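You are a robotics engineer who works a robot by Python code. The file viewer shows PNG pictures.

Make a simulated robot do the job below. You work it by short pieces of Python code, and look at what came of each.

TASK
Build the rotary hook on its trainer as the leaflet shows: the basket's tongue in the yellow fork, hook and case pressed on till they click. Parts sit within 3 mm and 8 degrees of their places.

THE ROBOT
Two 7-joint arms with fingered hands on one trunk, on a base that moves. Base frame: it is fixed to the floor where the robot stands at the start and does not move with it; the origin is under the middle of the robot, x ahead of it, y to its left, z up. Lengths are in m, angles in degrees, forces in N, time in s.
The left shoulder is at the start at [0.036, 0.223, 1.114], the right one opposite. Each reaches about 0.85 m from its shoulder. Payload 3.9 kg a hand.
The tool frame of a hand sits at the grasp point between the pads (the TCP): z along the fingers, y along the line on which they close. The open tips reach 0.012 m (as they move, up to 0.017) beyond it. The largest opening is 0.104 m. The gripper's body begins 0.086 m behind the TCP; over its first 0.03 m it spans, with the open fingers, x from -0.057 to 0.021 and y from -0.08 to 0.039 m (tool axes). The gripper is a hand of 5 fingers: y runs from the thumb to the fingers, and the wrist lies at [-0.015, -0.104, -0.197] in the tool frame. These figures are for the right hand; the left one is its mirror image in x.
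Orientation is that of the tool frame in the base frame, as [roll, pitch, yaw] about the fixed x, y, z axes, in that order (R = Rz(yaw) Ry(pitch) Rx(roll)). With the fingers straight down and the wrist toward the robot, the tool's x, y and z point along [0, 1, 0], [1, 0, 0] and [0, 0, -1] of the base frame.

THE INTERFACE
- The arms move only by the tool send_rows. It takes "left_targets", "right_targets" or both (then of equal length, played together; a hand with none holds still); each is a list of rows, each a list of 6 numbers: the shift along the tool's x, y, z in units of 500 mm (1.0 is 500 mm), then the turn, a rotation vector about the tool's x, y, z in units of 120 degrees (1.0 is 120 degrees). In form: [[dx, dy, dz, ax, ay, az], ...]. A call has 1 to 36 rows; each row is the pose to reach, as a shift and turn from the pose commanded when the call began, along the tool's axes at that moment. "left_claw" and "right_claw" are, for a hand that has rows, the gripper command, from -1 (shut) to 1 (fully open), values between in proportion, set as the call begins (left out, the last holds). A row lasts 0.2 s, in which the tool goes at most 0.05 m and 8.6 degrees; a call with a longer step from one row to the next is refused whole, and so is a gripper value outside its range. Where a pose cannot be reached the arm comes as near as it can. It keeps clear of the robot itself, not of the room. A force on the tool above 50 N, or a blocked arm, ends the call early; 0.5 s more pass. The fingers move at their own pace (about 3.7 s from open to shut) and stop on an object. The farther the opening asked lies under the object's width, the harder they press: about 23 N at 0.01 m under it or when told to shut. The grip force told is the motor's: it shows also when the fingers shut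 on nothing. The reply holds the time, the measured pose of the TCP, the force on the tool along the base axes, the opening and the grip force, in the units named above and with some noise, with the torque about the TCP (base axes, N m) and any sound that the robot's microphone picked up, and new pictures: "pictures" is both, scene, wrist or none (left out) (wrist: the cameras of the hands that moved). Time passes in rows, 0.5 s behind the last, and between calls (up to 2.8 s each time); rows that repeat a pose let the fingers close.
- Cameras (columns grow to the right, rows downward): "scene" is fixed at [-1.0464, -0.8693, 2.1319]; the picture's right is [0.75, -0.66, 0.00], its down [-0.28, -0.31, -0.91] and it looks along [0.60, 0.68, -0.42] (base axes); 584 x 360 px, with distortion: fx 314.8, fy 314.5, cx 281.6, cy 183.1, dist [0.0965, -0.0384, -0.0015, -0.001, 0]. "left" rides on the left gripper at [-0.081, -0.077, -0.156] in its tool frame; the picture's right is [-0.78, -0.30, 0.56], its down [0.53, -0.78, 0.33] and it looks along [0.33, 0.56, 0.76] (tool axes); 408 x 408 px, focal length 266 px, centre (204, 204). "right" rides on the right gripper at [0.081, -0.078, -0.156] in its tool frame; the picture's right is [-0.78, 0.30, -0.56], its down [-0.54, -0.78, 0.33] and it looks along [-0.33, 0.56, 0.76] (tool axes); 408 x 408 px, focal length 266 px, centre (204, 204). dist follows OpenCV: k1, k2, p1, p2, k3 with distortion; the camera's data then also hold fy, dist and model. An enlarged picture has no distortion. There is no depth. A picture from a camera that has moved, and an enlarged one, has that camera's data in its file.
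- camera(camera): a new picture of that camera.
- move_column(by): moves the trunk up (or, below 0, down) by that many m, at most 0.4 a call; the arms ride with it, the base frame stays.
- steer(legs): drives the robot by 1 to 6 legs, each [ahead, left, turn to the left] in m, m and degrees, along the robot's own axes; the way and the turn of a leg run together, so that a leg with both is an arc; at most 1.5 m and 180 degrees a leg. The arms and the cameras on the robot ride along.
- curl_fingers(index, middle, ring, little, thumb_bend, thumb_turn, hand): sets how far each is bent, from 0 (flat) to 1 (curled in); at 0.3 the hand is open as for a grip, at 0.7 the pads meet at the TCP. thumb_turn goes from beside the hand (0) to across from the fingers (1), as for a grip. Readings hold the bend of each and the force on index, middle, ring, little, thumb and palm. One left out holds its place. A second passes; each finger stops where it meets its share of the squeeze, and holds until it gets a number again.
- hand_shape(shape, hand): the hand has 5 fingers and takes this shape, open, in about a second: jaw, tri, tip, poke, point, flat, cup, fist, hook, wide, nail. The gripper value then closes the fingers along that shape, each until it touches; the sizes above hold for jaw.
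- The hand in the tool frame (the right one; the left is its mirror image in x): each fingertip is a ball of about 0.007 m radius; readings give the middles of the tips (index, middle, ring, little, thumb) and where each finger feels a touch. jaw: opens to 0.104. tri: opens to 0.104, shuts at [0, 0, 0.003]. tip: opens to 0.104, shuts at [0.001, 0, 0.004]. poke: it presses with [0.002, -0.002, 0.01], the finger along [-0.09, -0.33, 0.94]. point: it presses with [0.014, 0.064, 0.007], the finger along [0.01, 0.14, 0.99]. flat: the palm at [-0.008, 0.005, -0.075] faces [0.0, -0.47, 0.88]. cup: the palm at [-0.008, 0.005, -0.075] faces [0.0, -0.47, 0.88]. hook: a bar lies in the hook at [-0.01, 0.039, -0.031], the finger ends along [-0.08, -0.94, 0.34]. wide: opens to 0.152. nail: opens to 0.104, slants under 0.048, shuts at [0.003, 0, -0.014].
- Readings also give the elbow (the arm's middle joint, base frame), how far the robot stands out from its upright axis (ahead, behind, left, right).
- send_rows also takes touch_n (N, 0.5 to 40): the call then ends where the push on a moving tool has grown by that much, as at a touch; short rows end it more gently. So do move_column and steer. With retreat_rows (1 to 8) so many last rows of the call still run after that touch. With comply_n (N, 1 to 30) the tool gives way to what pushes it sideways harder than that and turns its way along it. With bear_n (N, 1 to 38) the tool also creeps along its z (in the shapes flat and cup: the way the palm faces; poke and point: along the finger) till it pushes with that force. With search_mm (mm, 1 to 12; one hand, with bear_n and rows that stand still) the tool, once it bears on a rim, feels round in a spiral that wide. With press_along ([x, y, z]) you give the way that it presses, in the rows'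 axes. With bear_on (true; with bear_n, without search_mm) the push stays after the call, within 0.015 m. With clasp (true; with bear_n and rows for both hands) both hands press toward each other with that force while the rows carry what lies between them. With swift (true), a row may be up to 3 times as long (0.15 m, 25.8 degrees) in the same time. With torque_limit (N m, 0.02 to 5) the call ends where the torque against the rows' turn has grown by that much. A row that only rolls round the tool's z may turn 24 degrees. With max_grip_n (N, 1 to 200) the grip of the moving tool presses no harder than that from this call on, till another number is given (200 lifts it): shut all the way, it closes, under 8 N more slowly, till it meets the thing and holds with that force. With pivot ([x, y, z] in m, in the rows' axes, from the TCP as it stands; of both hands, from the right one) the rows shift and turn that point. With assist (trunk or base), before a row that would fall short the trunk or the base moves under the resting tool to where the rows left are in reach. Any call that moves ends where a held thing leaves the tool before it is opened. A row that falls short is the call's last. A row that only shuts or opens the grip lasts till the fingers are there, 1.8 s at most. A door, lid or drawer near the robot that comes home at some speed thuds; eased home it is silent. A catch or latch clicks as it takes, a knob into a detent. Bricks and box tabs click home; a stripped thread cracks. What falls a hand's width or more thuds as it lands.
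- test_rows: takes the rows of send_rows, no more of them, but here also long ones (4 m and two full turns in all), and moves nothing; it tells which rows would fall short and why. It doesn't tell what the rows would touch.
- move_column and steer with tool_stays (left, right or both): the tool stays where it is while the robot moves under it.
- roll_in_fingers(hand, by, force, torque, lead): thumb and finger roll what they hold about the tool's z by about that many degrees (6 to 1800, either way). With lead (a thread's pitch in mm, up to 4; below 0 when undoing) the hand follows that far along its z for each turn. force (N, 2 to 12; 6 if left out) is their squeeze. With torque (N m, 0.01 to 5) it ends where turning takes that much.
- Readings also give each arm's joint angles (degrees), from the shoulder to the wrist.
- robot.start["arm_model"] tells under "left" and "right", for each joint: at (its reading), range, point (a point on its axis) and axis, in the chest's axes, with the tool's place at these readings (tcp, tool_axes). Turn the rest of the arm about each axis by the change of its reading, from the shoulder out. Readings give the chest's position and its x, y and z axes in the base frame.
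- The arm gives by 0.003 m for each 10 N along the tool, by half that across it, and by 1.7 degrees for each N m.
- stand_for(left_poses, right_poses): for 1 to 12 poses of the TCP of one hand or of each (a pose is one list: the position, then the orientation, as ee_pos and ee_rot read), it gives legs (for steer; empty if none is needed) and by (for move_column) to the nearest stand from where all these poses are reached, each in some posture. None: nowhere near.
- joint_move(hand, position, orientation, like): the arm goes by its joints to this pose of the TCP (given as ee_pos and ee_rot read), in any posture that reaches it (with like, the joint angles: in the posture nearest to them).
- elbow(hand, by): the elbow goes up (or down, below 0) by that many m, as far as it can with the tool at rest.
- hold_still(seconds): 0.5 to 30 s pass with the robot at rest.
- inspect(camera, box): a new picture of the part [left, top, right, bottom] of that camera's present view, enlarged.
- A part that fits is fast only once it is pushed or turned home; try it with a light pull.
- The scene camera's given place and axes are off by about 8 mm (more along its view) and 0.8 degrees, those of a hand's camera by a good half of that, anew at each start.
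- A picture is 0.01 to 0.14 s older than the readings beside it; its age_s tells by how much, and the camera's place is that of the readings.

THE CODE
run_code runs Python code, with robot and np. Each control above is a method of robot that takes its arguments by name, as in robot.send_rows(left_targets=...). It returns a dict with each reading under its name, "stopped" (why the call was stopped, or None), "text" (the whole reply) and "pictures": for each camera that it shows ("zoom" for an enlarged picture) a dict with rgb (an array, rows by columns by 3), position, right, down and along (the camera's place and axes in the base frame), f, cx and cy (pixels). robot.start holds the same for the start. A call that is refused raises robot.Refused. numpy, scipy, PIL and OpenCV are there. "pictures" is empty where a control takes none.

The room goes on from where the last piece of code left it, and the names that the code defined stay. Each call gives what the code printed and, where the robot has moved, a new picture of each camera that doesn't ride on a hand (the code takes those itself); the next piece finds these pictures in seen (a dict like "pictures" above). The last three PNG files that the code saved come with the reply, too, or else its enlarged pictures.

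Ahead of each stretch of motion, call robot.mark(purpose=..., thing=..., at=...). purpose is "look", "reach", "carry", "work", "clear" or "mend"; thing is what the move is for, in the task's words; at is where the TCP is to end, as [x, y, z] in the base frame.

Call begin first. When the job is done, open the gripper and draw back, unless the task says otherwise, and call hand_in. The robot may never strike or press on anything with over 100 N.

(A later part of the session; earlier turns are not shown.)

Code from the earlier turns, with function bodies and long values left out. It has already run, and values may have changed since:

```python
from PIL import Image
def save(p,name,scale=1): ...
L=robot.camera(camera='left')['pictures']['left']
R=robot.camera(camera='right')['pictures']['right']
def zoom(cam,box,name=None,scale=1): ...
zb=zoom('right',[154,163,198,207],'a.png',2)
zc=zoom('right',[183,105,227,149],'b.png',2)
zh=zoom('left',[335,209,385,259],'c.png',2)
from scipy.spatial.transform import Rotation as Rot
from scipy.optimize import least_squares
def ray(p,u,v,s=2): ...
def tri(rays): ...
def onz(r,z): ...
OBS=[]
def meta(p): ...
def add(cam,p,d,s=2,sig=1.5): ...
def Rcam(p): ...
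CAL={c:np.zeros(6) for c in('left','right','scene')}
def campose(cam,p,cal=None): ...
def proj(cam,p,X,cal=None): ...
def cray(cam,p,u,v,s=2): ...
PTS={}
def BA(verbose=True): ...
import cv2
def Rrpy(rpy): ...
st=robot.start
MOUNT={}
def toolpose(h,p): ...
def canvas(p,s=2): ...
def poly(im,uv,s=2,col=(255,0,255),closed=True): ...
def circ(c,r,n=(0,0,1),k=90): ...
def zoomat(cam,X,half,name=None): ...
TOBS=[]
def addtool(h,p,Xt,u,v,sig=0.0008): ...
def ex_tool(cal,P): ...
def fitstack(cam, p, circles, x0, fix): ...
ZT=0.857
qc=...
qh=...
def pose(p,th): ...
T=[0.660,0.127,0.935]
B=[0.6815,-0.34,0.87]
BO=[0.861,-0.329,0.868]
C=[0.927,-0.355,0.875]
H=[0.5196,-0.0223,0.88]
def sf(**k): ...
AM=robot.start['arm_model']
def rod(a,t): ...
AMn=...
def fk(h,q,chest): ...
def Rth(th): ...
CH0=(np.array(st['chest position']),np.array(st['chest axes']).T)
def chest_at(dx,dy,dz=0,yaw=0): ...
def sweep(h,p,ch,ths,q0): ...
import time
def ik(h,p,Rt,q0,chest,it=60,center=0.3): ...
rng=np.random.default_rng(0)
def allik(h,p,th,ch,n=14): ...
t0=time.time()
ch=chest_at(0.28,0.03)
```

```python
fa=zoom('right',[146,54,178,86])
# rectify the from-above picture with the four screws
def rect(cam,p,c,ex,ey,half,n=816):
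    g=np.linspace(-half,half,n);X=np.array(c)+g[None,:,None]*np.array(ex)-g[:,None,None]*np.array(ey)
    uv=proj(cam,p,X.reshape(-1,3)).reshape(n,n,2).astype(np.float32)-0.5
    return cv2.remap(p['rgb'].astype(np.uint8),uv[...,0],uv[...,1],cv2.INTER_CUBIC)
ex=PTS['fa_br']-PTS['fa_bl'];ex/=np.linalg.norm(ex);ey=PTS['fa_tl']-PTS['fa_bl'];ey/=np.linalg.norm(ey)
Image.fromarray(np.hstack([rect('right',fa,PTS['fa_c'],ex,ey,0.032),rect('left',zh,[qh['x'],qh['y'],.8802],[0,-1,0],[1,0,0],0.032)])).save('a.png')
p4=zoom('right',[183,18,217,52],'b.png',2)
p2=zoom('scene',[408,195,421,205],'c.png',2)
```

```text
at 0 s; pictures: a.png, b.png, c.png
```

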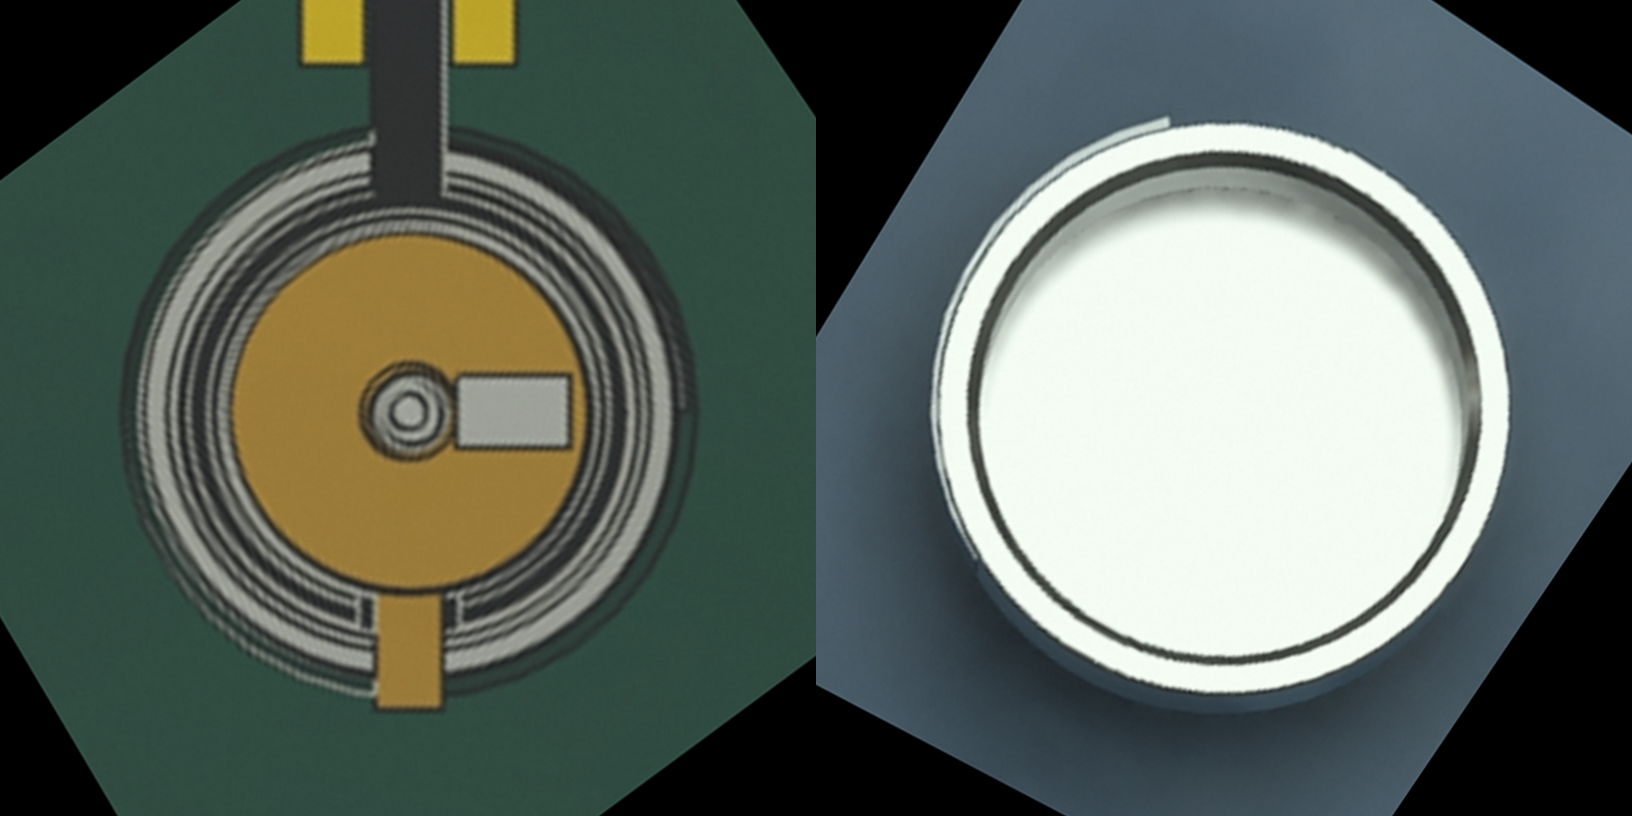

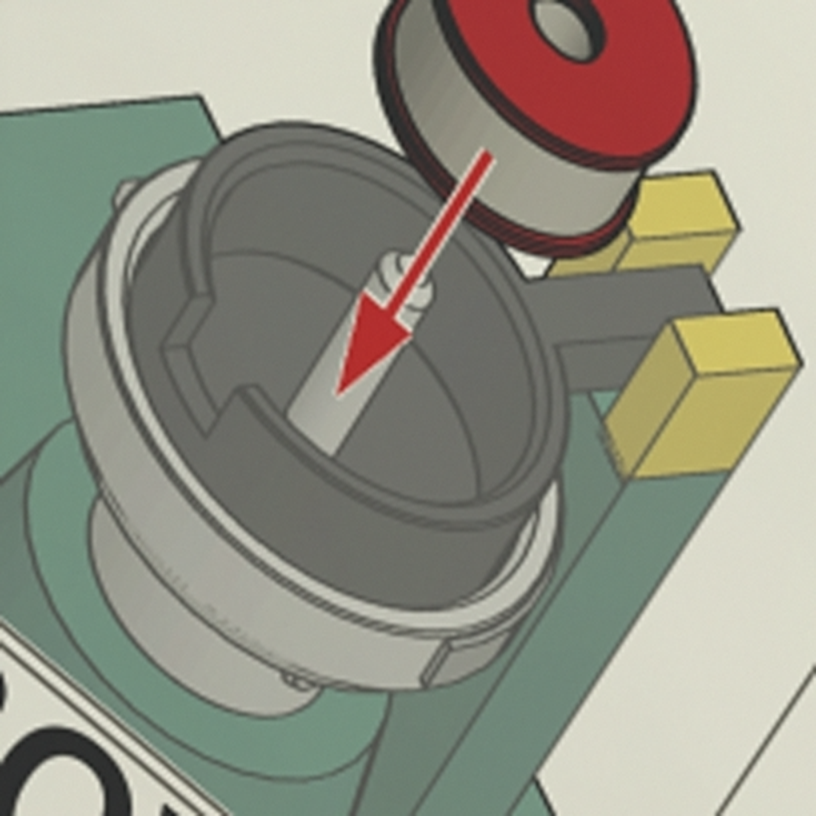

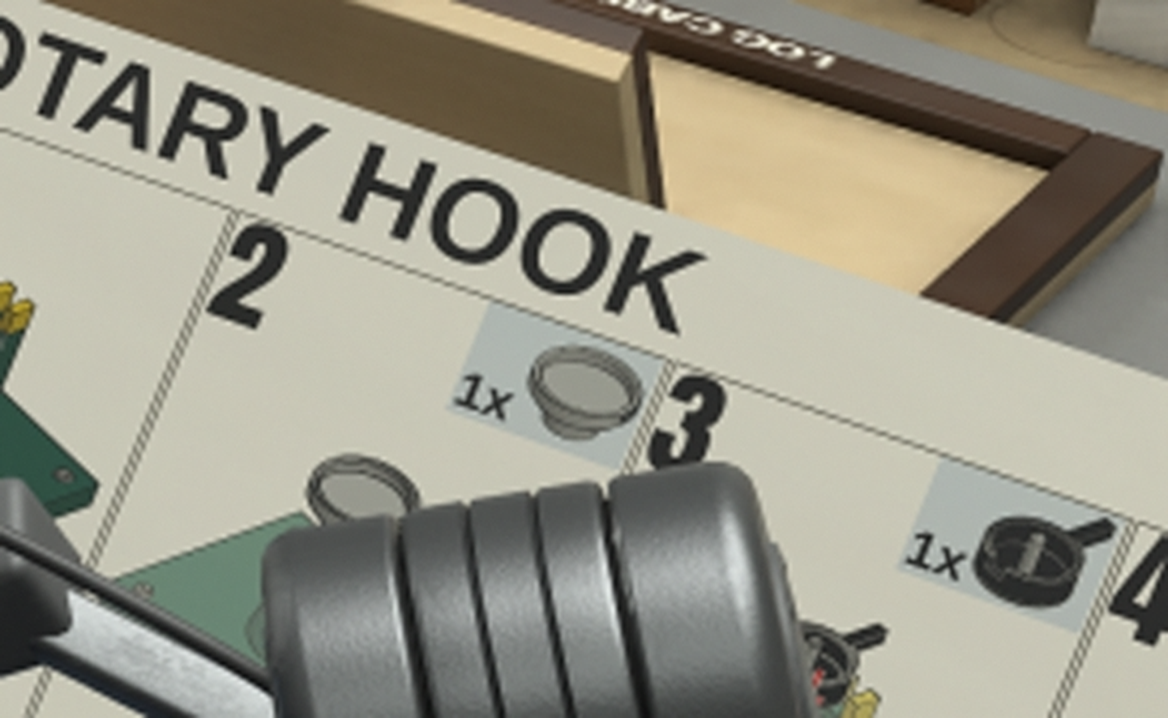

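```python
from scipy.spatial.transform import Slerp
def now(h):
    p=robot.camera(camera=h)['pictures'][h];return toolpose(h,p)
def heading(Rt): return np.degrees(np.arctan2(Rt[1,1],Rt[0,1]))
def rel(p0,R0,p,Rt):
    return [float(v) for v in np.r_[R0.T@(np.array(p)-p0)/0.5,np.degrees(Rot.from_matrix(R0.T@Rt).as_rotvec())/120]]
def path(p0,R0,ctrl,R1=None,dth=None,vmax=0.035,wmax=7.5,nmin=3,turn=(0,1)):
    # bezier through control points, eased in time
    P=np.array([p0]+[np.array(c,float) for c in ctrl]);n=len(P)-1
    from math import comb
    u=np.linspace(0,1,400);Bz=sum(comb(n,i)*((1-u)**(n-i)*u**i)[:,None]*P[i] for i in range(n+1))
    if R1 is None: R1=R0
    if dth is None: dth=(heading(R1)-heading(R0)+180)%360-180
    resid=Rot.from_matrix((Rrpy([0,0,dth])@R0).T@R1).as_rotvec()
    f=np.clip((u-turn[0])/(turn[1]-turn[0]),0,1)
    if turn!=(0,1): f=0.5*f+0.5*(3*f**2-2*f**3)
    ang=np.hypot(dth,np.degrees(np.linalg.norm(resid)))
    cost=np.r_[0,np.cumsum(np.maximum(np.linalg.norm(np.diff(Bz,axis=0),axis=1)/vmax,np.abs(np.diff(f))*ang/wmax)+1e-9)]
    N=max(nmin,int(np.ceil(cost[-1]))+2)
    w=np.minimum(1,np.minimum(np.arange(1,N+1),np.arange(N,0,-1))/3);s=np.cumsum(w)/w.sum()*cost[-1]
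    out=[]
    for si in s:
        ui=np.interp(si,cost,u);fi=np.interp(ui,u,f)
        out.append((np.array([np.interp(ui,u,Bz[:,k]) for k in range(3)]),Rrpy([0,0,dth*fi])@R0@Rot.from_rotvec(resid*fi).as_matrix()))
    return out
def rows_for(h,ctrl,R1=None,**k):
    p0,R0=now(h);return [rel(p0,R0,*w) for w in path(p0,R0,ctrl,R1,**k)]
def claw(w): return float(np.clip(w/0.104*2-1,-1,1))
LAST={}
def rep(h,r):
    LAST[h]=r;p,Rt=now(h)
    print('stopped:',r['stopped'],'| t',r['clock'],'| pose',p,'th %.1f'%heading(Rt),'z-axis',Rt[:,2])
    for k,v in r.items():
        if k.startswith(h+'_'): print('  ',k,v)
        elif not k.startswith(('left_','right_')) and k not in('stopped','text','pictures','clock','chest axes','stands out','trunk travel left (down, up)'): print('  ',k,v)
    return r
def send(h,rows,w=None,**k):
    a={h+'_targets':rows}
    if w is not None: a[h+'_claw']=claw(w)
    return rep(h,robot.send_rows(**a,**k))
rows=rows_for('left',[[0.5196,-0.0245,1.03],[0.5196,-0.0245,0.935]],Rth(0))
print(len(rows),robot.test_rows(left_targets=rows)['text'])
q=st['left_joint angles']
for p,th,ch in(([.52,-.024,.95],0,CH0),([.52,-.024,.885],0,CH0),([.56,.05,.99],-30,CH0),([.6,.1,.99],-60,CH0),([.6,.1,.99],-60,chest_at(.14,.015)),([.6,.1,.99],-60,chest_at(.27,.03)),([.66,.127,.99],-94,chest_at(.27,.03)),([.66,.127,.925],-94,chest_at(.27,.03))):
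    q,e,mg,P=ik('left',np.array(p),Rth(th),q,ch);print(p,th,q.round(),round(e,3),round(mg),P[3].round(2))
print([onz(cray('left',L,*uv),ZT) for uv in[(815,500),(500,690)]],[onz(cray('right',R,*uv),ZT) for uv in[(0,380),(435,560)]])
```

```text
9 every row is in reach
left fingertips at the last pose, as now bent (base frame): [[0.576, -0.029, 0.933], [0.577, -0.012, 0.932], [0.578, 0.005, 0.936], [0.575, 0.02, 0.955], [0.459, -0.023, 0.934]]
[0.52, -0.024, 0.95] 0 [107.  14. -98.  97.  63. -80.  87.] 0.0 35 [0.35 0.29 1.18]
[0.52, -0.024, 0.885] 0 [  99.   14. -100.   97.   55.  -78.   90.] 0.0 37 [0.36 0.28 1.13]
[0.56, 0.05, 0.99] -30 [104.  31. -88.  94.  76. -65.  37.] 0.0 50 [0.32 0.38 1.16]
[0.6, 0.1, 0.99] -60 [ 97.  32. -80.  73. 100. -66. -20.] 0.0 49 [0.33 0.38 1.13]
[0.6, 0.1, 0.99] -60 [ 99.  46. -80. 110.  93. -64.   6.] 0.0 34 [0.42 0.46 1.13]
[0.6, 0.1, 0.99] -60 [102.  51. -80. 137.  87. -65.  30.] 0.0 7 [0.53 0.5  1.14]
[0.66, 0.127, 0.99] -94 [ 95.  49. -76. 112. 114. -70. -31.] 0.0 32 [0.54 0.49 1.12]
[0.66, 0.127, 0.925] -94 [ 87.  50. -79. 114. 107. -65. -33.] 0.0 30 [0.53 0.49 1.09]
[array([ 0.4795, -0.0587,  0.857 ]), array([0.4514, 0.2011, 0.857 ])] [array([ 0.4809, -0.0871,  0.857 ]), array([ 0.5309, -0.5173,  0.857 ])]
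at 0 s; pictures: scene
```

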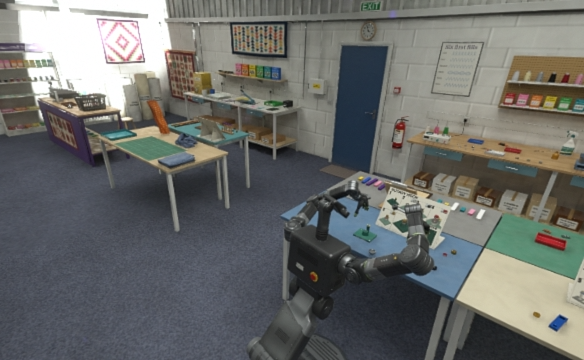

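```python
robot.mark(purpose='reach',thing='hook',at=[0.5196,-0.024,0.885])
r=robot.hand_shape(shape='tri',hand='left');print(r['left_fingertips'])
r=send('left',rows_for('left',[[0.5196,-0.0235,1.03],[0.5196,-0.0235,0.93]],Rth(0)),w=0.066)
L1=robot.camera(camera='left')['pictures']['left'];save(L1,'l.png',2)
h1=zoomat('left',PTS['hook'],45,'a.png')
t1=zoomat('left',[0.66,0.127,0.89],70,'b.png')
```

```text
[[-0.0086, 0.0575, 0.0027], [0.0093, 0.0591, 0.0045], [0.0247, -0.0068, -0.0503], [0.0359, -0.0094, -0.055], [0.0005, -0.0589, 0.0022]]
stopped: None | t 3.9 | pose [ 0.5217 -0.0249  0.9322] th -0.1 z-axis [ 0.0004  0.0011 -1.    ]
   left_ee_pos [0.5203, -0.0229, 0.9343]
   left_ee_rot [-180.0, -0.1, 90.0]
   left_force [0.2, -0.1, 0.4]
   left_torque [-0.02, 0.01, 0.02]
   left_opening 0.0656
   left_grip_force 0.1
   left_shape tri
   left_bend [0.45, 0.45, 0.95, 0.96, 0.45, 0.99]
   left_finger forces [0.1, 0.0, 0.0, 0.0, 0.1, 0.0]
   left_fingertips [[-0.0085, 0.0399, 0.0036], [0.0087, 0.0398, 0.0032], [0.0254, -0.0075, -0.0546], [0.0358, -0.0077, -0.062], [-0.0007, -0.0405, 0.0034]]
   left_joint angles [91.8, 15.0, -83.0, 98.0, 51.0, -90.9, 80.2]
   left_elbow [0.3566, 0.2928, 1.1002]
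   left joints allow a turn about the tool's z of [160.0, -110.0]
   robot x, y, heading [-0.0001, 0.0015, -0.2]
   chest position [-0.0033, -0.0023, 1.1181]
at 4 s; pictures: scene, l.png, a.png, b.png
```

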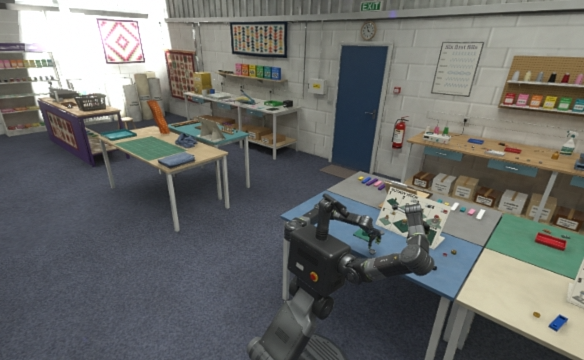

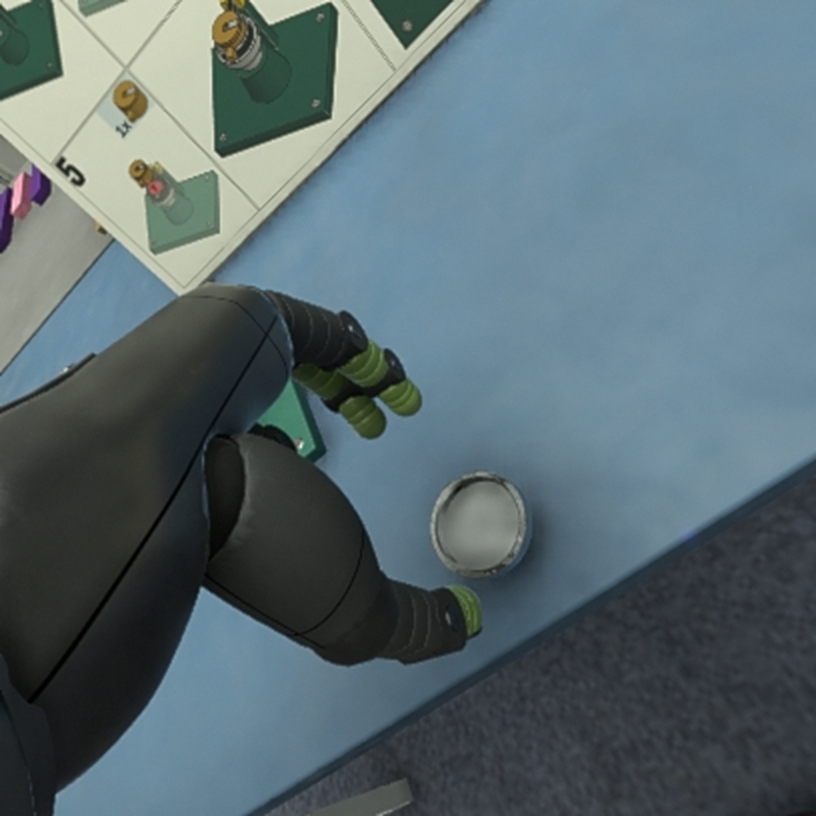

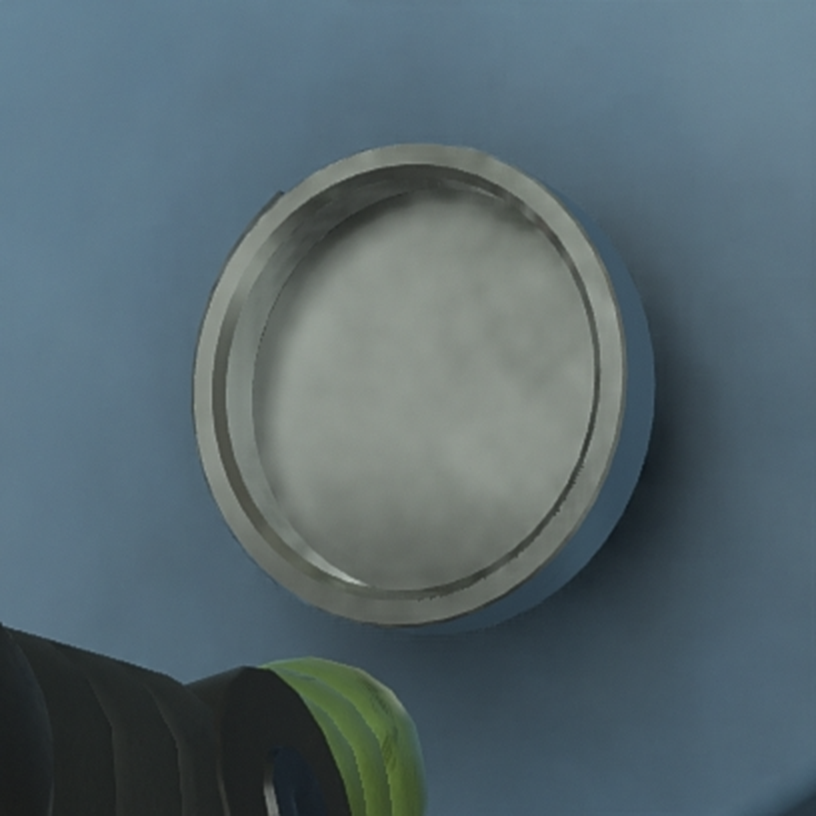

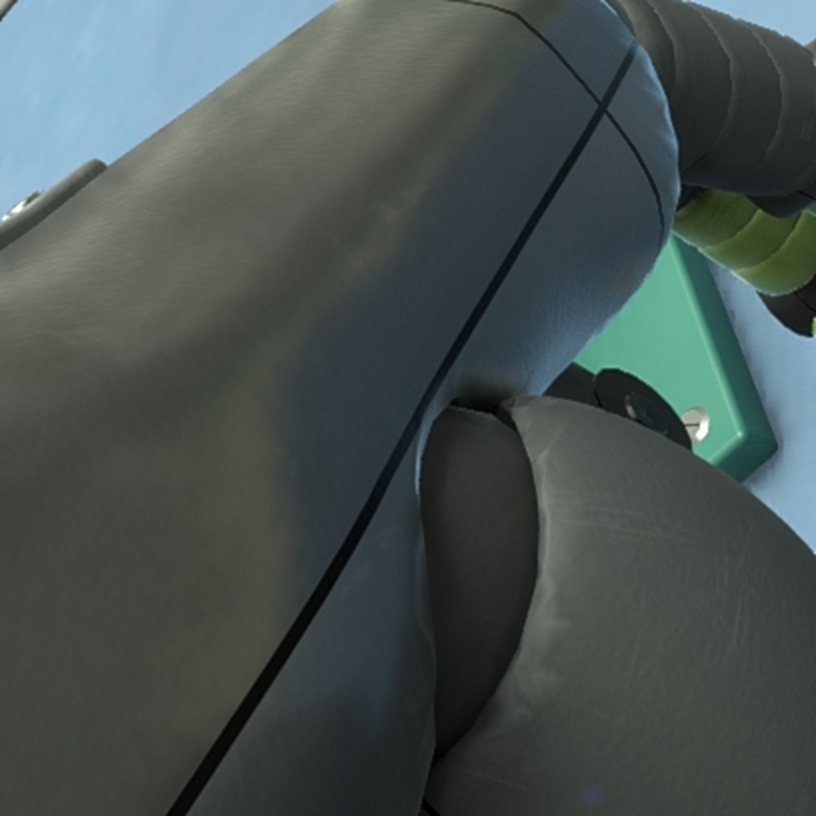

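```python
print(r['text'])
R1=robot.camera(camera='right')['pictures']['right'];print(meta(R1),meta(R))
zb1=zoom('right',[154,163,198,207])
def shift(a,b):
    g=lambda p:cv2.cvtColor(p['rgb'].astype(np.uint8),cv2.COLOR_RGB2GRAY).astype(np.float32)
    w=np.eye(2,3,dtype=np.float32);cc,w=cv2.findTransformECC(g(a),g(b),w,cv2.MOTION_TRANSLATION,(3,100,1e-6),None,5);return w[:,2],cc
print(shift(zb,zb1))
l1=zoom('left',[85,0,225,140],'a.png',2)
s1=zoomat('scene',[0.52,-0.02,0.92],12,'b.png')
```

```text
clock: 3.9
left_ee_pos: [0.5203, -0.0229, 0.9343]
left_ee_rot: [-180.0, -0.1, 90.0]
left_force: [0.2, -0.1, 0.4]
left_torque: [-0.02, 0.01, 0.02]
left_opening: 0.0656
left_grip_force: 0.1
left_shape: tri
left_bend: [0.45, 0.45, 0.95, 0.96, 0.45, 0.99]
left_finger forces: [0.1, 0.0, 0.0, 0.0, 0.1, 0.0]
left_fingertips: [[-0.0085, 0.0399, 0.0036], [0.0087, 0.0398, 0.0032], [0.0254, -0.0075, -0.0546], [0.0358, -0.0077, -0.062], [-0.0007, -0.0405, 0.0034]]
left_joint angles: [91.8, 15.0, -83.0, 98.0, 51.0, -90.9, 80.2]
left_elbow: [0.3566, 0.2928, 1.1002]
right_ee_pos: [0.4053, -0.2992, 1.1883]
right_ee_rot: [-179.8, -0.1, 89.9]
right_force: [1.0, 0.2, -0.4]
right_torque: [0.03, 0.01, -0.01]
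right_opening: 0.1039
right_grip_force: 0.1
right_shape: jaw
right_bend: [0.3, 0.3, 0.3, 0.3, 0.3, 0.97]
right_finger forces: [0.0, 0.0, 0.0, 0.0, 0.0, 0.1]
right_fingertips: [[0.0065, 0.0579, 0.0028], [-0.0108, 0.058, 0.0042], [-0.0279, 0.0595, -0.0002], [-0.0431, 0.0573, -0.0187], [-0.0003, -0.0594, 0.0023]]
right_joint angles: [7.3, 129.6, 27.9, 111.2, -63.4, 67.4, -143.0]
right_elbow: [0.048, -0.4697, 1.3294]
left joints allow a turn about the tool's z of: [160.0, -110.0]
trunk travel left (down, up): [-0.233, 0.158]
robot x, y, heading: [-0.0001, 0.0015, -0.2]
stands out: [0.591, 0.401, 0.345, 0.552]
chest position: [-0.0033, -0.0023, 1.1181]
chest axes: [[0.9958, 0.0001, -0.0912], [0.0, 1.0, 0.0014], [0.0912, -0.0014, 0.9958]]
{'position': array([ 0.3253, -0.2185,  1.345 ]), 'right': array([ 0.2975, -0.7777,  0.5537]), 'down': array([-0.7781, -0.5335, -0.3314]), 'along': array([ 0.5532, -0.3322, -0.764 ]), 'f': 265.6, 'cx': 204.0, 'cy': 204.0, 'age_s': 0.086} {'position': array([ 0.3255, -0.2185,  1.3452]), 'right': array([ 0.297 , -0.7772,  0.5548]), 'down': array([-0.7778, -0.5339, -0.3316]), 'along': array([ 0.5539, -0.333 , -0.763 ]), 'f': 265.6, 'cx': 204.0, 'cy': 204.0, 'age_s': 0.066}
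(array([ 3.6751, -2.0971], dtype=float32), 0.9992239589239093)
at 4 s; pictures: a.png, b.png
```

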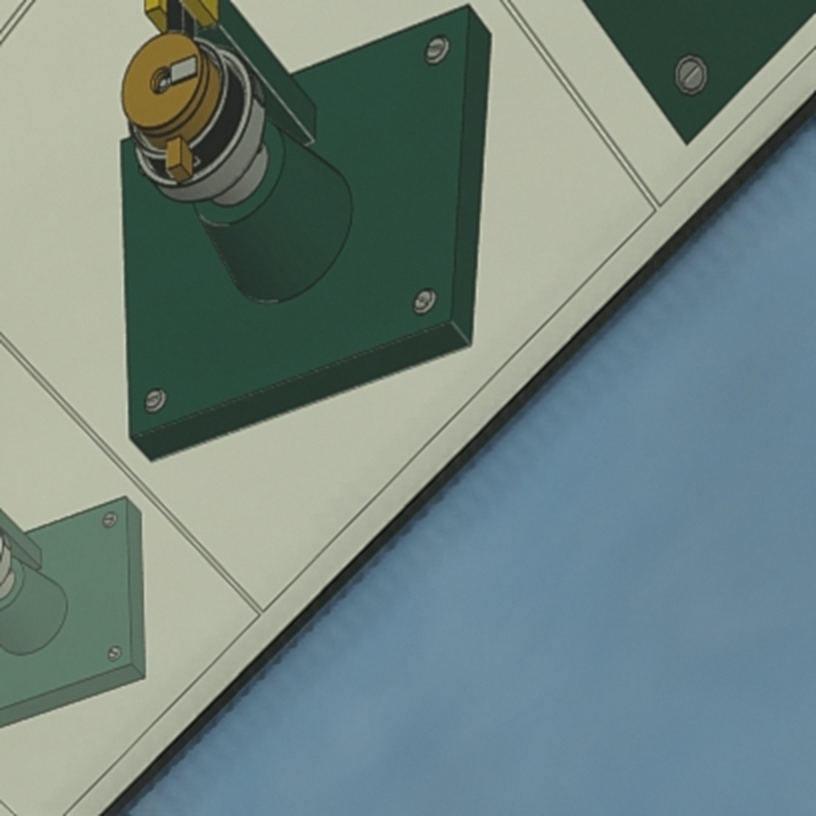

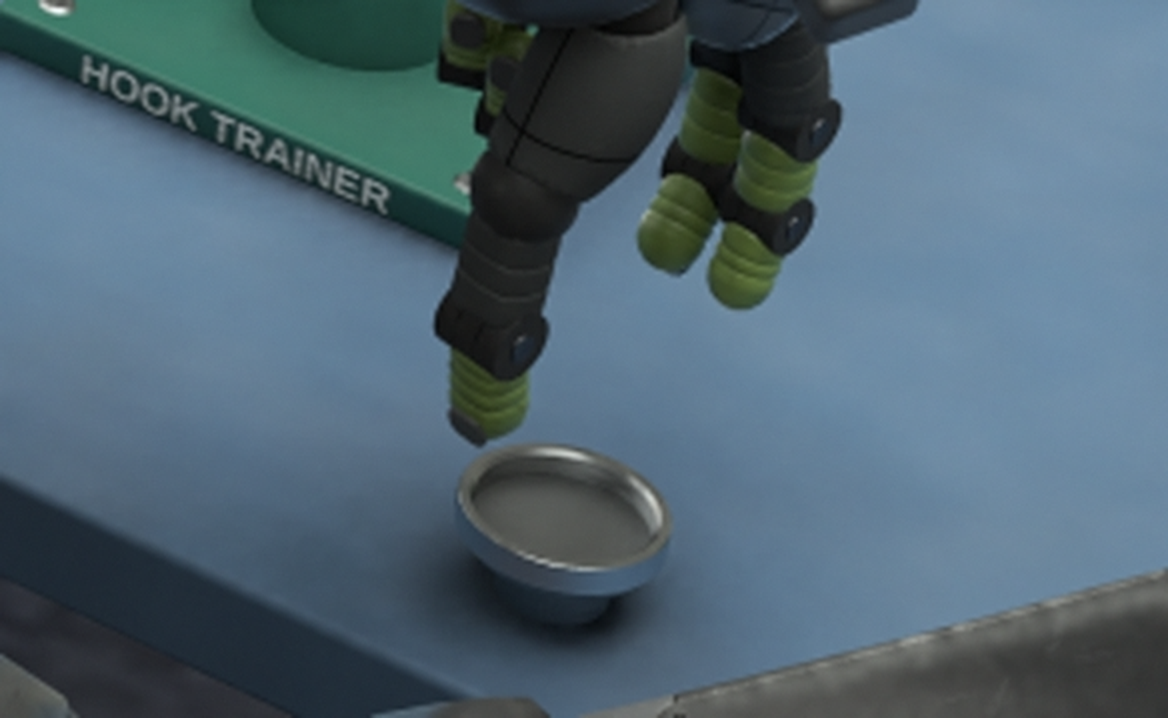

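```python
print('pred shift',proj('right',zb1,PTS['pin'])-proj('right',zb,PTS['pin']))
from scipy.ndimage import map_coordinates,gaussian_filter
def edges(p,uv,nrm,w=4,sm=0.8,sign=0):
    im=np.stack([gaussian_filter(p['rgb'][...,c].astype(float),sm) for c in range(3)],-1)
    t=np.arange(-w-1,w+1.01,0.25);Q=uv[:,None,:]+t[None,:,None]*nrm[:,None,:]-0.5
    V=np.stack([map_coordinates(im[...,c],[Q[...,1],Q[...,0]],order=3,mode='nearest') for c in range(3)],-1)
    G=np.gradient(V,axis=1);G=np.linalg.norm(G,axis=2) if sign==0 else sign*G.sum(2)
    G[:,np.abs(t)>w]=0
    i=G.argmax(1);return uv+t[i][:,None]*nrm,G.max(1)
def arcpts(c,r,arcs,n=(0,0,1),step=3):
    a=np.radians(np.concatenate([np.arange(a0,a1,step) for a0,a1 in arcs]))
    n=np.array(n,float);n/=np.linalg.norm(n);e1=np.array([1,0,0])-n[0]*n;e1/=np.linalg.norm(e1);e2=np.cross(n,e1)
    return np.array(c)+r*(np.outer(np.cos(a),e1)+np.outer(np.sin(a),e2)),np.array(c)+r*(np.outer(np.cos(a+.01),e1)+np.outer(np.sin(a+.01),e2))
def backp(cam,p,uv,c,n=(0,0,1)):
    o,Rc=campose(cam,p);d=np.c_[(uv[:,0]-p['cx'])/p['f'],(uv[:,1]-p['cy'])/p['f'],np.ones(len(uv))]@Rc.T
    n=np.array(n,float);return o+d*(((np.array(c)-o)@n)/(d@n))[:,None]
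def fitcirc(cam,p,z,pts=None,c=None,r=None,arcs=((0,360),),w=3,im=None,sign=0,fixr=False,n=(0,0,1)):
    n=np.array(n,float)/np.linalg.norm(n)
    def fit(uv,c,r):
        if fixr:
            s=least_squares(lambda x:(np.linalg.norm(backp(cam,p,uv,x,n)-x,axis=1)-r)*1000,c,loss='soft_l1',f_scale=0.08,x_scale=.001);return s.x,r,s.fun
        s=least_squares(lambda x:(np.linalg.norm(backp(cam,p,uv,[x[0],x[1],z],n)-[x[0],x[1],z],axis=1)-x[2])*1000,[c[0],c[1],r],loss='soft_l1',f_scale=0.08,x_scale=.001)
        return np.array([s.x[0],s.x[1],z]),s.x[2],s.fun
    if pts is not None:
        uv=np.array(pts)/2;X=backp(cam,p,uv,[0,0,z]);c,r,_=fit(uv,X.mean(0),r or np.linalg.norm(X-X.mean(0),axis=1).mean())
    else: c=np.array([c[0],c[1],z])
    for ww in(w,min(w,2)):
        A,B_=arcpts(c,r,arcs,n);uv=proj(cam,p,A);tg=proj(cam,p,B_)-uv;nr=np.c_[-tg[:,1],tg[:,0]];nr/=np.linalg.norm(nr,axis=1)[:,None]
        nr*=np.sign(((uv-proj(cam,p,c))*nr).sum(1))[:,None]
        e,g=edges(p,uv,nr,ww,sign=sign);ok=g>0.25*np.median(g);c,r,f=fit(e[ok],c,r)
    if im is not None:
        poly(im,proj(cam,p,circ(c,r,n)))
        for u,v in e[ok]: cv2.circle(im,(int(u*2),int(v*2)),1,(0,255,0),-1)
    print('circle',c.round(5),'r %.5f'%r,'med %.3f'%np.median(np.abs(f)))
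    return dict(c=c,r=r,uv=proj(cam,p,c)[0],e=e[ok],cam=cam,p=meta(p),ratio=r/(campose(cam,p)[0][2]-c[2]))
def addc(name,F,sig=0.4):
    OBS[:]=[o for o in OBS if not(o[4]==name and o[0]==F['cam'] and np.allclose(o[1]['position'],F['p']['position']))]
    OBS.append((F['cam'],F['p'],F['uv'][0],F['uv'][1],name,sig))
def show(ims,name): Image.fromarray(np.hstack([np.pad(i,((0,max(j.shape[0] for j in ims)-i.shape[0]),(0,0),(0,0))) for i in ims])).save(name)
i0=canvas(zh);i1=canvas(h1)
F0=fitcirc('left',zh,.8802,pts=[(405,149),(600,215),(718,420),(640,590),(420,671),(270,638),(103,400),(192,217)],im=i0,arcs=((130,365),))
F1=fitcirc('left',h1,.8802,pts=[(420,143),(560,200),(627,370),(570,540),(400,625),(270,575),(196,400),(285,195)],im=i1,arcs=((130,365),))
G0=fitcirc('left',zh,.8802,c=F0['c'],r=.0202,im=i0,sign=1);G1=fitcirc('left',h1,.8802,c=F1['c'],r=.0202,im=i1,sign=1)
addc('hook',G0);addc('hook',G1)
add('left',l1,{'fa_bl':(691,75),'p6_r':(436,50),'p6_b':(424,301),'p6_l':(154,400)});add('left',t1,{'scr_nr':(693,425)},sig=3)
show([i0,i1],'a.png');BA()
```

```text
pred shift [[ 3.8953 -1.9798]]
circle [ 0.5196 -0.0224  0.8802] r 0.02230 med 0.006
circle [ 0.5219 -0.0226  0.8802] r 0.02227 med 0.040
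circle [ 0.5196 -0.0223  0.8802] r 0.02019 med 0.001
circle [ 0.5219 -0.0225  0.8802] r 0.02021 med 0.042
left [-1.4194  5.2016  5.1497] [ 0.2955  0.1714 -0.1506] sd [0.5257 0.7117 1.5793] [0.1465 0.0732 0.1127]
right [-4.2469  1.6735 -1.3562] [1.0454 0.0453 0.4589] sd [0.8087 0.8732 1.667 ] [0.1535 0.123  0.1431]
scene [ 1.2132  2.3005 -6.3651] [-0.1413  0.5639 -0.6941] sd [4.7413 4.6081 3.9876] [0.1132 0.1322 0.1114]
bob [ 0.8664 -0.329   0.8688] [2.2088 1.0239 2.0034]
case [ 0.9316 -0.3547  0.8781] [2.5005 1.1733 2.0467]
fa_bl [ 0.8758 -0.1214  0.8825] [1.7065 1.0553 1.4847]
fa_br [ 0.8816 -0.2233  0.8831] [1.8211 1.0712 1.76  ]
fa_c [ 0.8994 -0.171   0.919 ] [2.3683 1.1404 2.0248]
fa_tl [ 0.9168 -0.1188  0.9548] [2.3285 1.1808 1.8192]
fa_tr [ 0.9209 -0.2207  0.9561] [3.4436 1.1983 2.4042]
fork_l [0.6957 0.1372 0.9321] [1.9689 1.2575 2.0767]
fork_r [0.6973 0.1249 0.9318] [1.9185 1.2007 2.026 ]
hook [ 0.5226 -0.0225  0.8796] [1.0132 0.8094 1.3704]
leaf_bl [0.8513 0.155  0.8688] [2.0478 1.3116 1.7495]
leaf_br [ 0.8756 -0.2482  0.8688] [1.776  1.0626 1.743 ]
p6_b [ 0.8757 -0.0355  0.8897] [1.6272 1.0932 1.43  ]
p6_l [0.8868 0.0373 0.9165] [1.4755 1.1518 1.309 ]
p6_r [ 0.8954 -0.0754  0.9213] [1.6321 1.1112 1.3694]
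pin [ 0.6852 -0.3407  0.8783] [1.4431 0.7517 1.7654]
scr_fl [0.7002 0.1865 0.8693] [1.5841 1.099  1.5525]
scr_fr [0.7132 0.0791 0.8693] [1.4462 0.9533 1.5515]
scr_nl [0.6128 0.1767 0.8693] [1.4106 1.0284 1.5518]
scr_nr [0.6251 0.0689 0.8693] [1.271  0.8893 1.549 ]
shaft [0.6625 0.1276 0.909 ] [1.6166 1.0741 1.9034]
rms 0.28240379288912276
at 4 s; pictures: a.png
```

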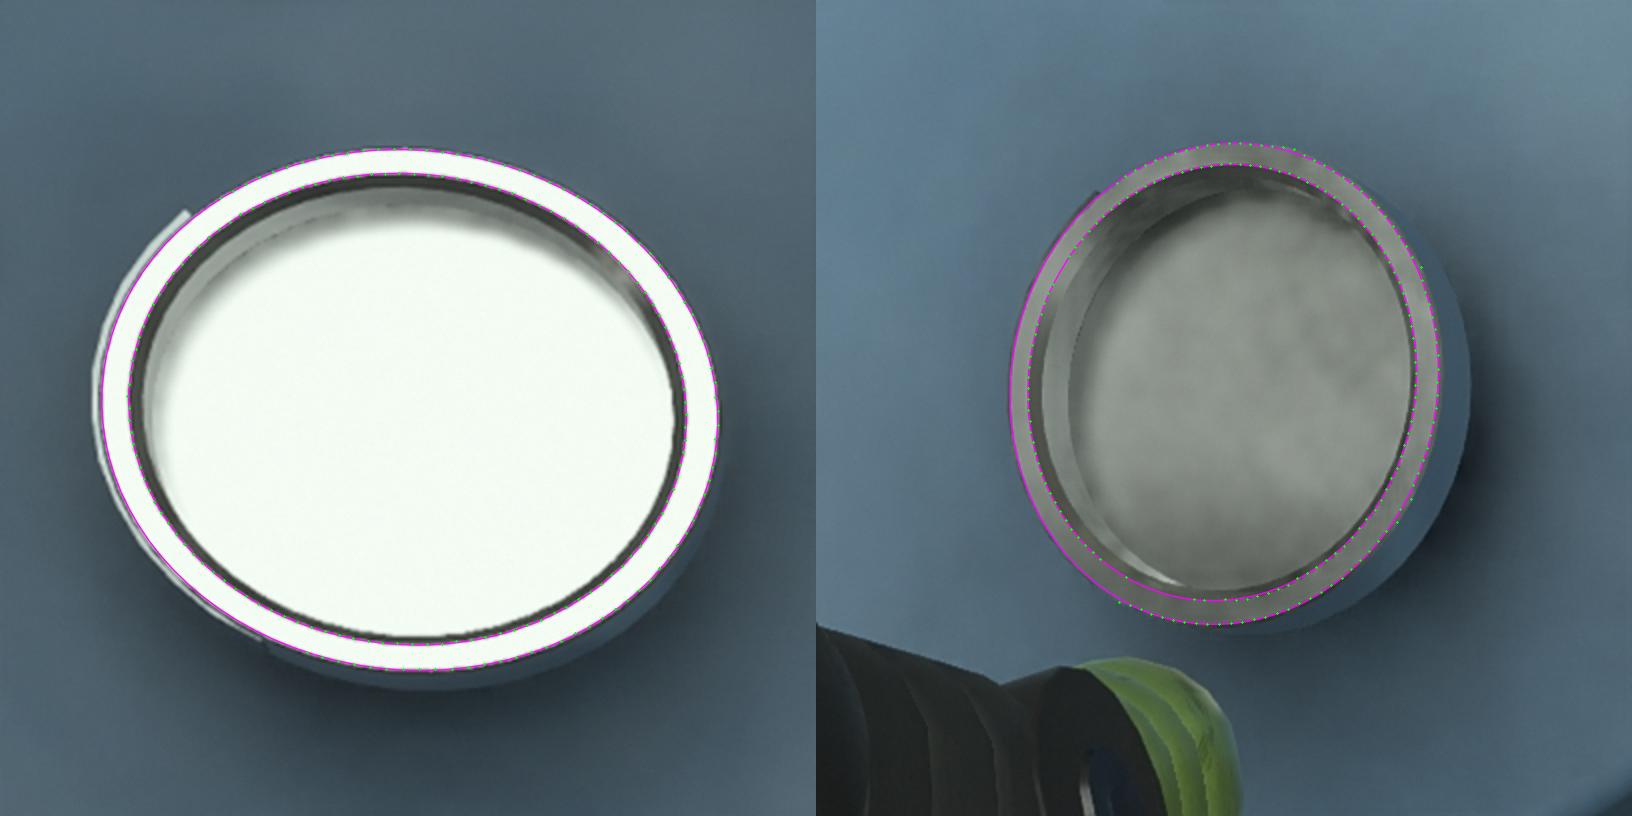

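```python
VIEW={}
def vkey(cam,p): return (cam,)+tuple(np.round(p['position'],4))
def campose(cam,p,cal=None):
    cal=cal or CAL;c=cal[cam]
    if '_R' not in p: p['_R']=Rcam(p);p['_k']=vkey(cam,p)
    R_=p['_R'];o=np.array(p['position']);v=cal.get(p['_k'])
    if v is not None: R_=rv(v[3:])@R_;o=o+v[:3]
    return o+R_@c[:3],R_@rv(c[3:])
def rv(w):
    t=np.linalg.norm(w);return rod(w/t,t) if t>1e-12 else np.eye(3)
def toolpose2(h,p,cal=None):
    cal=cal or CAL
    if '_R' not in p: p['_R']=Rcam(p);p['_k']=vkey(h,p)
    R_=p['_R'];o=np.array(p['position']);v=cal.get(p['_k'])
    if v is not None: R_=rv(v[3:])@R_;o=o+v[:3]
    Rt=R_@MOUNT[h][1].T;return o-Rt@MOUNT[h][0],Rt
TOB=[]
for h,p,X,u,v,s in TOBS:
    t,Rt=toolpose(h,p);TOB.append((h,p,h,p,Rt.T@(X-t),u,v,s))
def addtool(cam,p,h,ph,Xt,u,v,sig=0.0006): TOB.append((cam,meta(p),h,meta(ph),np.array(Xt),u/2,v/2,sig))
RAD={};ROB=[]
def addr(name,rname,F,sig=0.002): ROB.append((name,rname,F,sig));RAD.setdefault(rname,F['r'])
SV=[0.0008,0.08]
def BA(verbose=True,only=None):
    names=sorted({o[4] for o in OBS});names=[n for n in names if len({tuple(o[1]['position']) for o in OBS if o[4]==n})>=2]
    for n in names:
        if n not in PTS: PTS[n]=tri([cray(o[0],o[1],o[2],o[3],1) for o in OBS if o[4]==n])[0]
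    ob=[o for o in OBS if o[4] in names]
    keys=['left','right','scene']+list(dict.fromkeys([vkey(o[0],o[1]) for o in ob if o[0]!='scene']+[vkey(t[2],t[3]) for t in TOB]));K=6*len(keys);rn=list(RAD)
    def unpack(x): return {k:x[6*i:6*i+6] for i,k in enumerate(keys)},{n:x[K+3*i:K+3+3*i] for i,n in enumerate(names)},dict(zip(rn,x[K+3*len(names):]))
    def res(x):
        cal,P,RR=unpack(x);r=[];CP={}
        def pj(c,p,X):
            k=p.get('_k')
            if k not in CP: cp=campose(c,p,cal);k=p['_k'];CP[k]=cp
            o,Rc=CP[k];q=(X-o)@Rc;return np.array([p['cx']+p['f']*q[0]/q[2],p['cy']+p['f']*q[1]/q[2]])
        for c,p,u,v,n,sg in ob: r+=list((pj(c,p,P[n])-[u,v])/np.hypot(sg,p['f']*(0.0002 if c!='scene' else 0.0001)))
        for c,p,h,ph,Xt,u,v,s in TOB:
            t,Rt=toolpose2(h,ph,cal);X=t+Rt@Xt;r+=list((pj(c,p,X)-[u,v])/p['f']*np.linalg.norm(X-p['position'])/s)
        for n,rname,F,s in ROB: r.append((F['ratio']*(campose(F['cam'],F['p'],cal)[0][2]-P[n][2])/RR[rname]-1)/s)
        for c,k in(('left',.55),('right',.55),('scene',1)): r+=list(cal[c][:3]/(np.array([.006,.006,.009])*k))+list(cal[c][3:]/np.radians(0.6*k))
        for k in keys[3:]: r+=list(cal[k][:3]/SV[0])+list(cal[k][3:]/np.radians(SV[1]))
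        zs=[P[n][2] for n in('scr_fl','scr_fr','scr_nl','scr_nr')];r+=list((np.array(zs)-np.mean(zs))/0.0001)
        r.append((P['leaf_bl'][2]-P['leaf_br'][2])/0.0002)
        return np.array(r)
    x0=np.concatenate([CAL.get(k,np.zeros(6)) for k in keys]+[PTS[n] for n in names]+[[RAD[k] for k in rn]])
    s=least_squares(res,x0,x_scale=0.001,loss='soft_l1',f_scale=2,max_nfev=15)
    cal,P,RR=unpack(s.x);CAL.update(cal);PTS.update(P);RAD.update(RR)
    sc,sp,sr=unpack(np.sqrt(np.diag(np.linalg.inv(s.jac.T@s.jac))))
    if verbose:
        for c in cal: print(c if isinstance(c,str) else (c[0],np.array(c[1:])),(cal[c][:3]*1000).round(1),np.degrees(cal[c][3:]).round(2),'sd',(sc[c][:3]*1000).round(1))
        for n in names:
            if only is None or n in only: print(n,P[n],(sp[n]*1000).round(1))
        print({k:round(v*1000,2) for k,v in RR.items()})
        rr=res(s.x);a=rr[:2*len(ob)].reshape(-1,2);print('rms',np.sqrt((a**2).mean()).round(2),'cost',round(s.cost,1),'tool res',rr[2*len(ob):2*len(ob)+2*len(TOB)].round(1))
        for o,e in zip(ob,a):
            if np.abs(e).max()>2.5: print('out',o[0],o[4],o[1]['position'],e)
tp=np.array(r['left_fingertips'])
addtool('scene',s1,'left',L1,tp[0],739,277);addtool('scene',s1,'left',L1,tp[1],669,240)
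i2=canvas(s1);Fs=fitcirc('scene',s1,.8796,pts=[(456,495),(490,455),(550,443),(630,470),(671,522),(645,561),(590,572),(495,545)],im=i2,w=1.5);addc('hook',Fs,0.7)
addr('hook','hook_c',G0);addr('hook','hook_c',G1)
BA(only=['hook','shaft','pin','bob','case','scr_nr'])
t,Rt=toolpose2('left',L1);f1=zoomat('left',t+Rt@tp[:2].mean(0),35);i3=canvas(f1)
for c in tp[[0,1,4]]@Rt.T+t:
    poly(i3,proj('left',f1,circ(c,.007,c-campose('left',f1)[0])));poly(i2,proj('scene',s1,circ(c,.007,c-campose('scene',s1)[0])))
show([i2,i3],'a.png');print('hook in tool',Rt.T@(PTS['hook']-t))
```

```text
circle [ 0.5222 -0.0225  0.8796] r 0.02242 med 0.247
left [-1.4  4.4  3.8] [0.14 0.16 0.11] sd [0.8 0.8 1.5]
right [-3.6  0.3 -2.2] [ 0.69 -0.16  0.49] sd [0.9 1.1 1.8]
scene [ 4.4 -0.6 -2.2] [-0.15  0.55 -0.43] sd [5.1 4.9 6.4]
('left', array([ 0.4152, -0.0045,  1.2917])) [ 0.4 -0.2 -0.4] [-0.02  0.   -0.04] sd [0.7 0.7 0.7]
('right', array([ 0.3255, -0.2185,  1.3452])) [0.2 0.  0.4] [ 0.02 -0.05  0.  ] sd [0.8 0.8 0.8]
('left', array([ 0.444 , -0.106 ,  1.0881])) [-0.7  0.3  0. ] [0.   0.01 0.02] sd [0.7 0.7 0.7]
bob [ 0.8632 -0.3289  0.8685] [2.9 1.3 2.3]
case [ 0.928  -0.3546  0.8775] [3.2 1.5 2.4]
hook [ 0.5211 -0.0225  0.8809] [1.3 1.  1.6]
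pin [ 0.6828 -0.3402  0.8784] [2.  1.1 2.1]
scr_nr [0.6236 0.0684 0.8708] [1.6 1.1 1.7]
shaft [0.6611 0.1268 0.9103] [1.9 1.3 1.9]
{'hook_c': np.float64(20.11)}
rms 0.24 cost 12.8 tool res [-0.8  0.3 -0.8  0.1  0.7  0.2  0.5  0.3  0.5  0.2 -0.7  0.6  0.4 -0.2 -0.2 -0.8 -0.  -0.4  0.5 -0.3]
hook in tool [0.0021 0.0002 0.0513]
at 4 s; pictures: a.png
```

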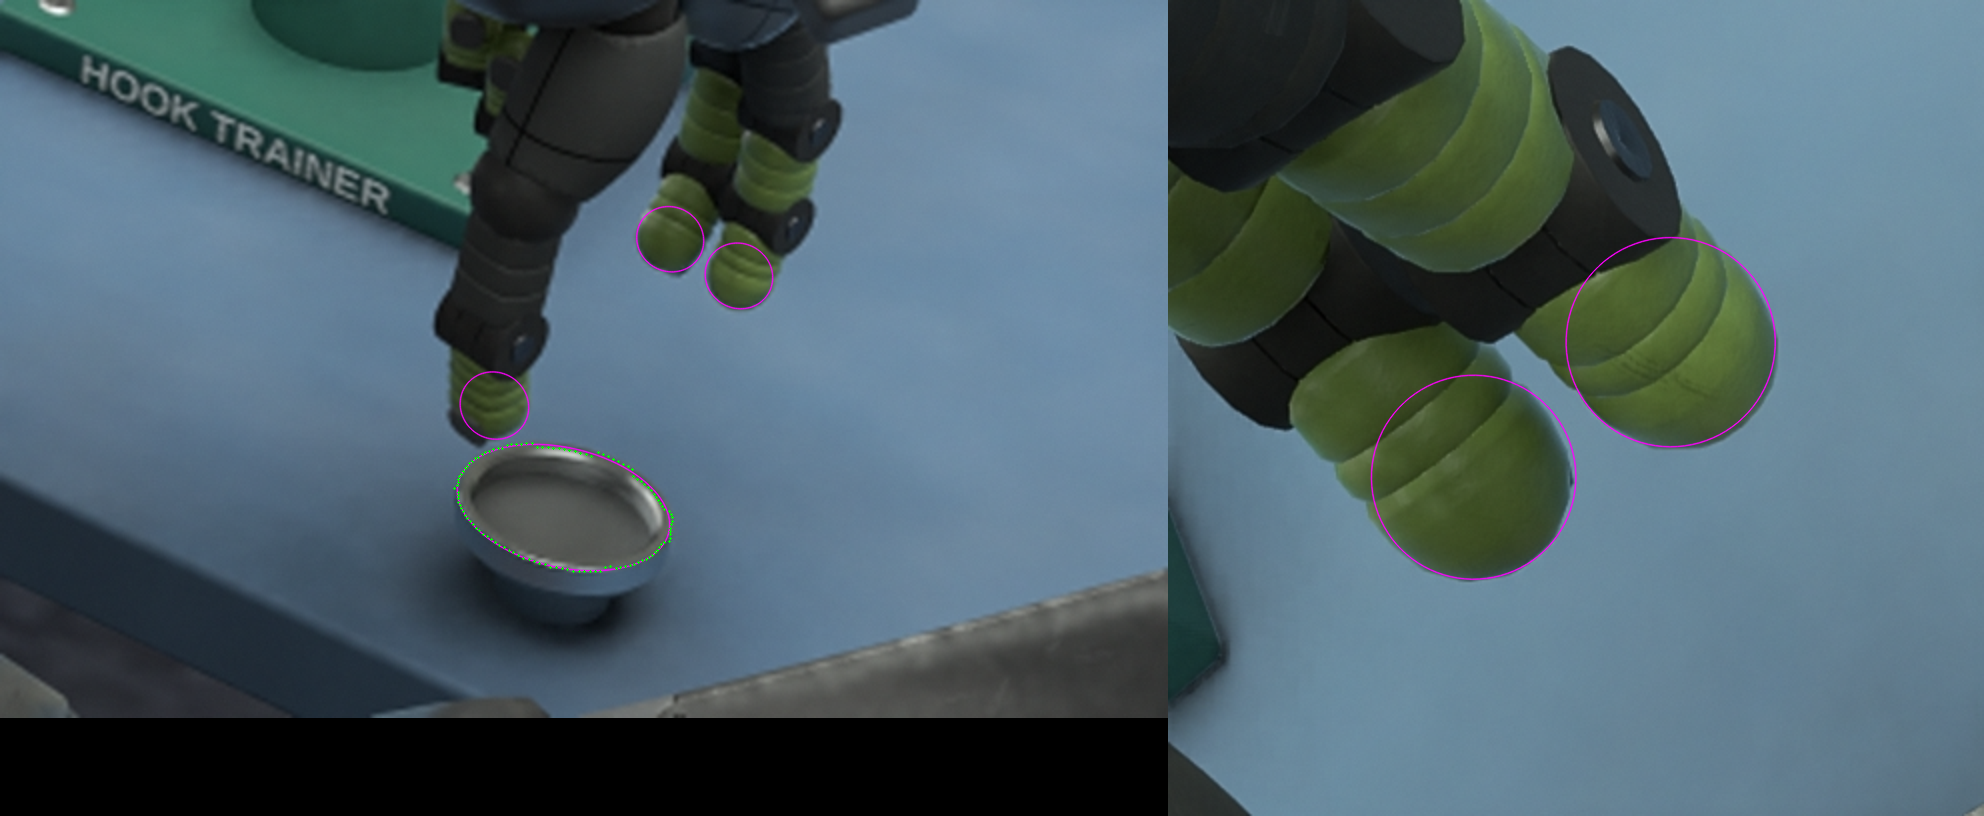

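```python
def trows(d,n=None,rot=(0,0,0),vmax=0.02):
    d=np.array(d,float);rot=np.array(rot,float)
    if n is None: n=max(2,int(np.ceil(max(np.linalg.norm(d)/vmax,np.linalg.norm(rot)/7)))+1)
    out=[]
    for i in range(1,n+1):
        u=i/n;s=np.sin(u*np.pi/2)**1.5;sl=min(1,s*1.6)
        out.append([float(v) for v in(d[0]*sl/.5,d[1]*sl/.5,d[2]*s/.5,*(rot*sl/120))])
    return out
r=send('left',trows([0.0021,0.0,0.0508]))
L2=robot.camera(camera='left')['pictures']['left']
h2=zoomat('left',PTS['hook'],65);s2=zoomat('scene',[0.52,-0.02,0.89],9)
i0=canvas(h2);G2=fitcirc('left',h2,PTS['hook'][2],c=PTS['hook'],r=.0201,im=i0,sign=1,w=6)
t,Rt=toolpose2('left',L2);print(Rt.T@(G2['c']-t))
show([i0,canvas(s2)],'a.png')
```

```text
stopped: None | t 5.1 | pose [ 0.5214 -0.0211  0.8809] th -0.1 z-axis [-0.0014  0.0032 -1.    ]
   left_ee_pos [0.5205, -0.0212, 0.8812]
   left_ee_rot [-180.0, -0.1, 90.0]
   left_force [0.0, 0.0, 0.0]
   left_torque [0.02, 0.02, 0.03]
   left_opening 0.0656
   left_grip_force 0.1
   left_shape tri
   left_bend [0.45, 0.45, 0.95, 0.96, 0.45, 0.99]
   left_finger forces [0.0, 0.0, 0.0, 0.0, 0.0, 0.1]
   left_fingertips [[-0.0085, 0.0399, 0.0036], [0.0087, 0.0398, 0.0032], [0.0254, -0.0075, -0.0546], [0.0358, -0.0077, -0.062], [-0.0007, -0.0405, 0.0034]]
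   left_joint angles [86.4, 15.6, -86.1, 98.1, 45.3, -87.4, 82.0]
   left_elbow [0.3528, 0.2921, 1.0699]
   left joints allow a turn about the tool's z of [160.0, -120.0]
   robot x, y, heading [-0.0001, 0.0015, -0.2]
   chest position [-0.0033, -0.0023, 1.1181]
circle [ 0.5215 -0.0217  0.8809] r 0.01957 med 0.121
[-0.0006  0.0001 -0.0001]
at 5 s; pictures: scene, a.png
```

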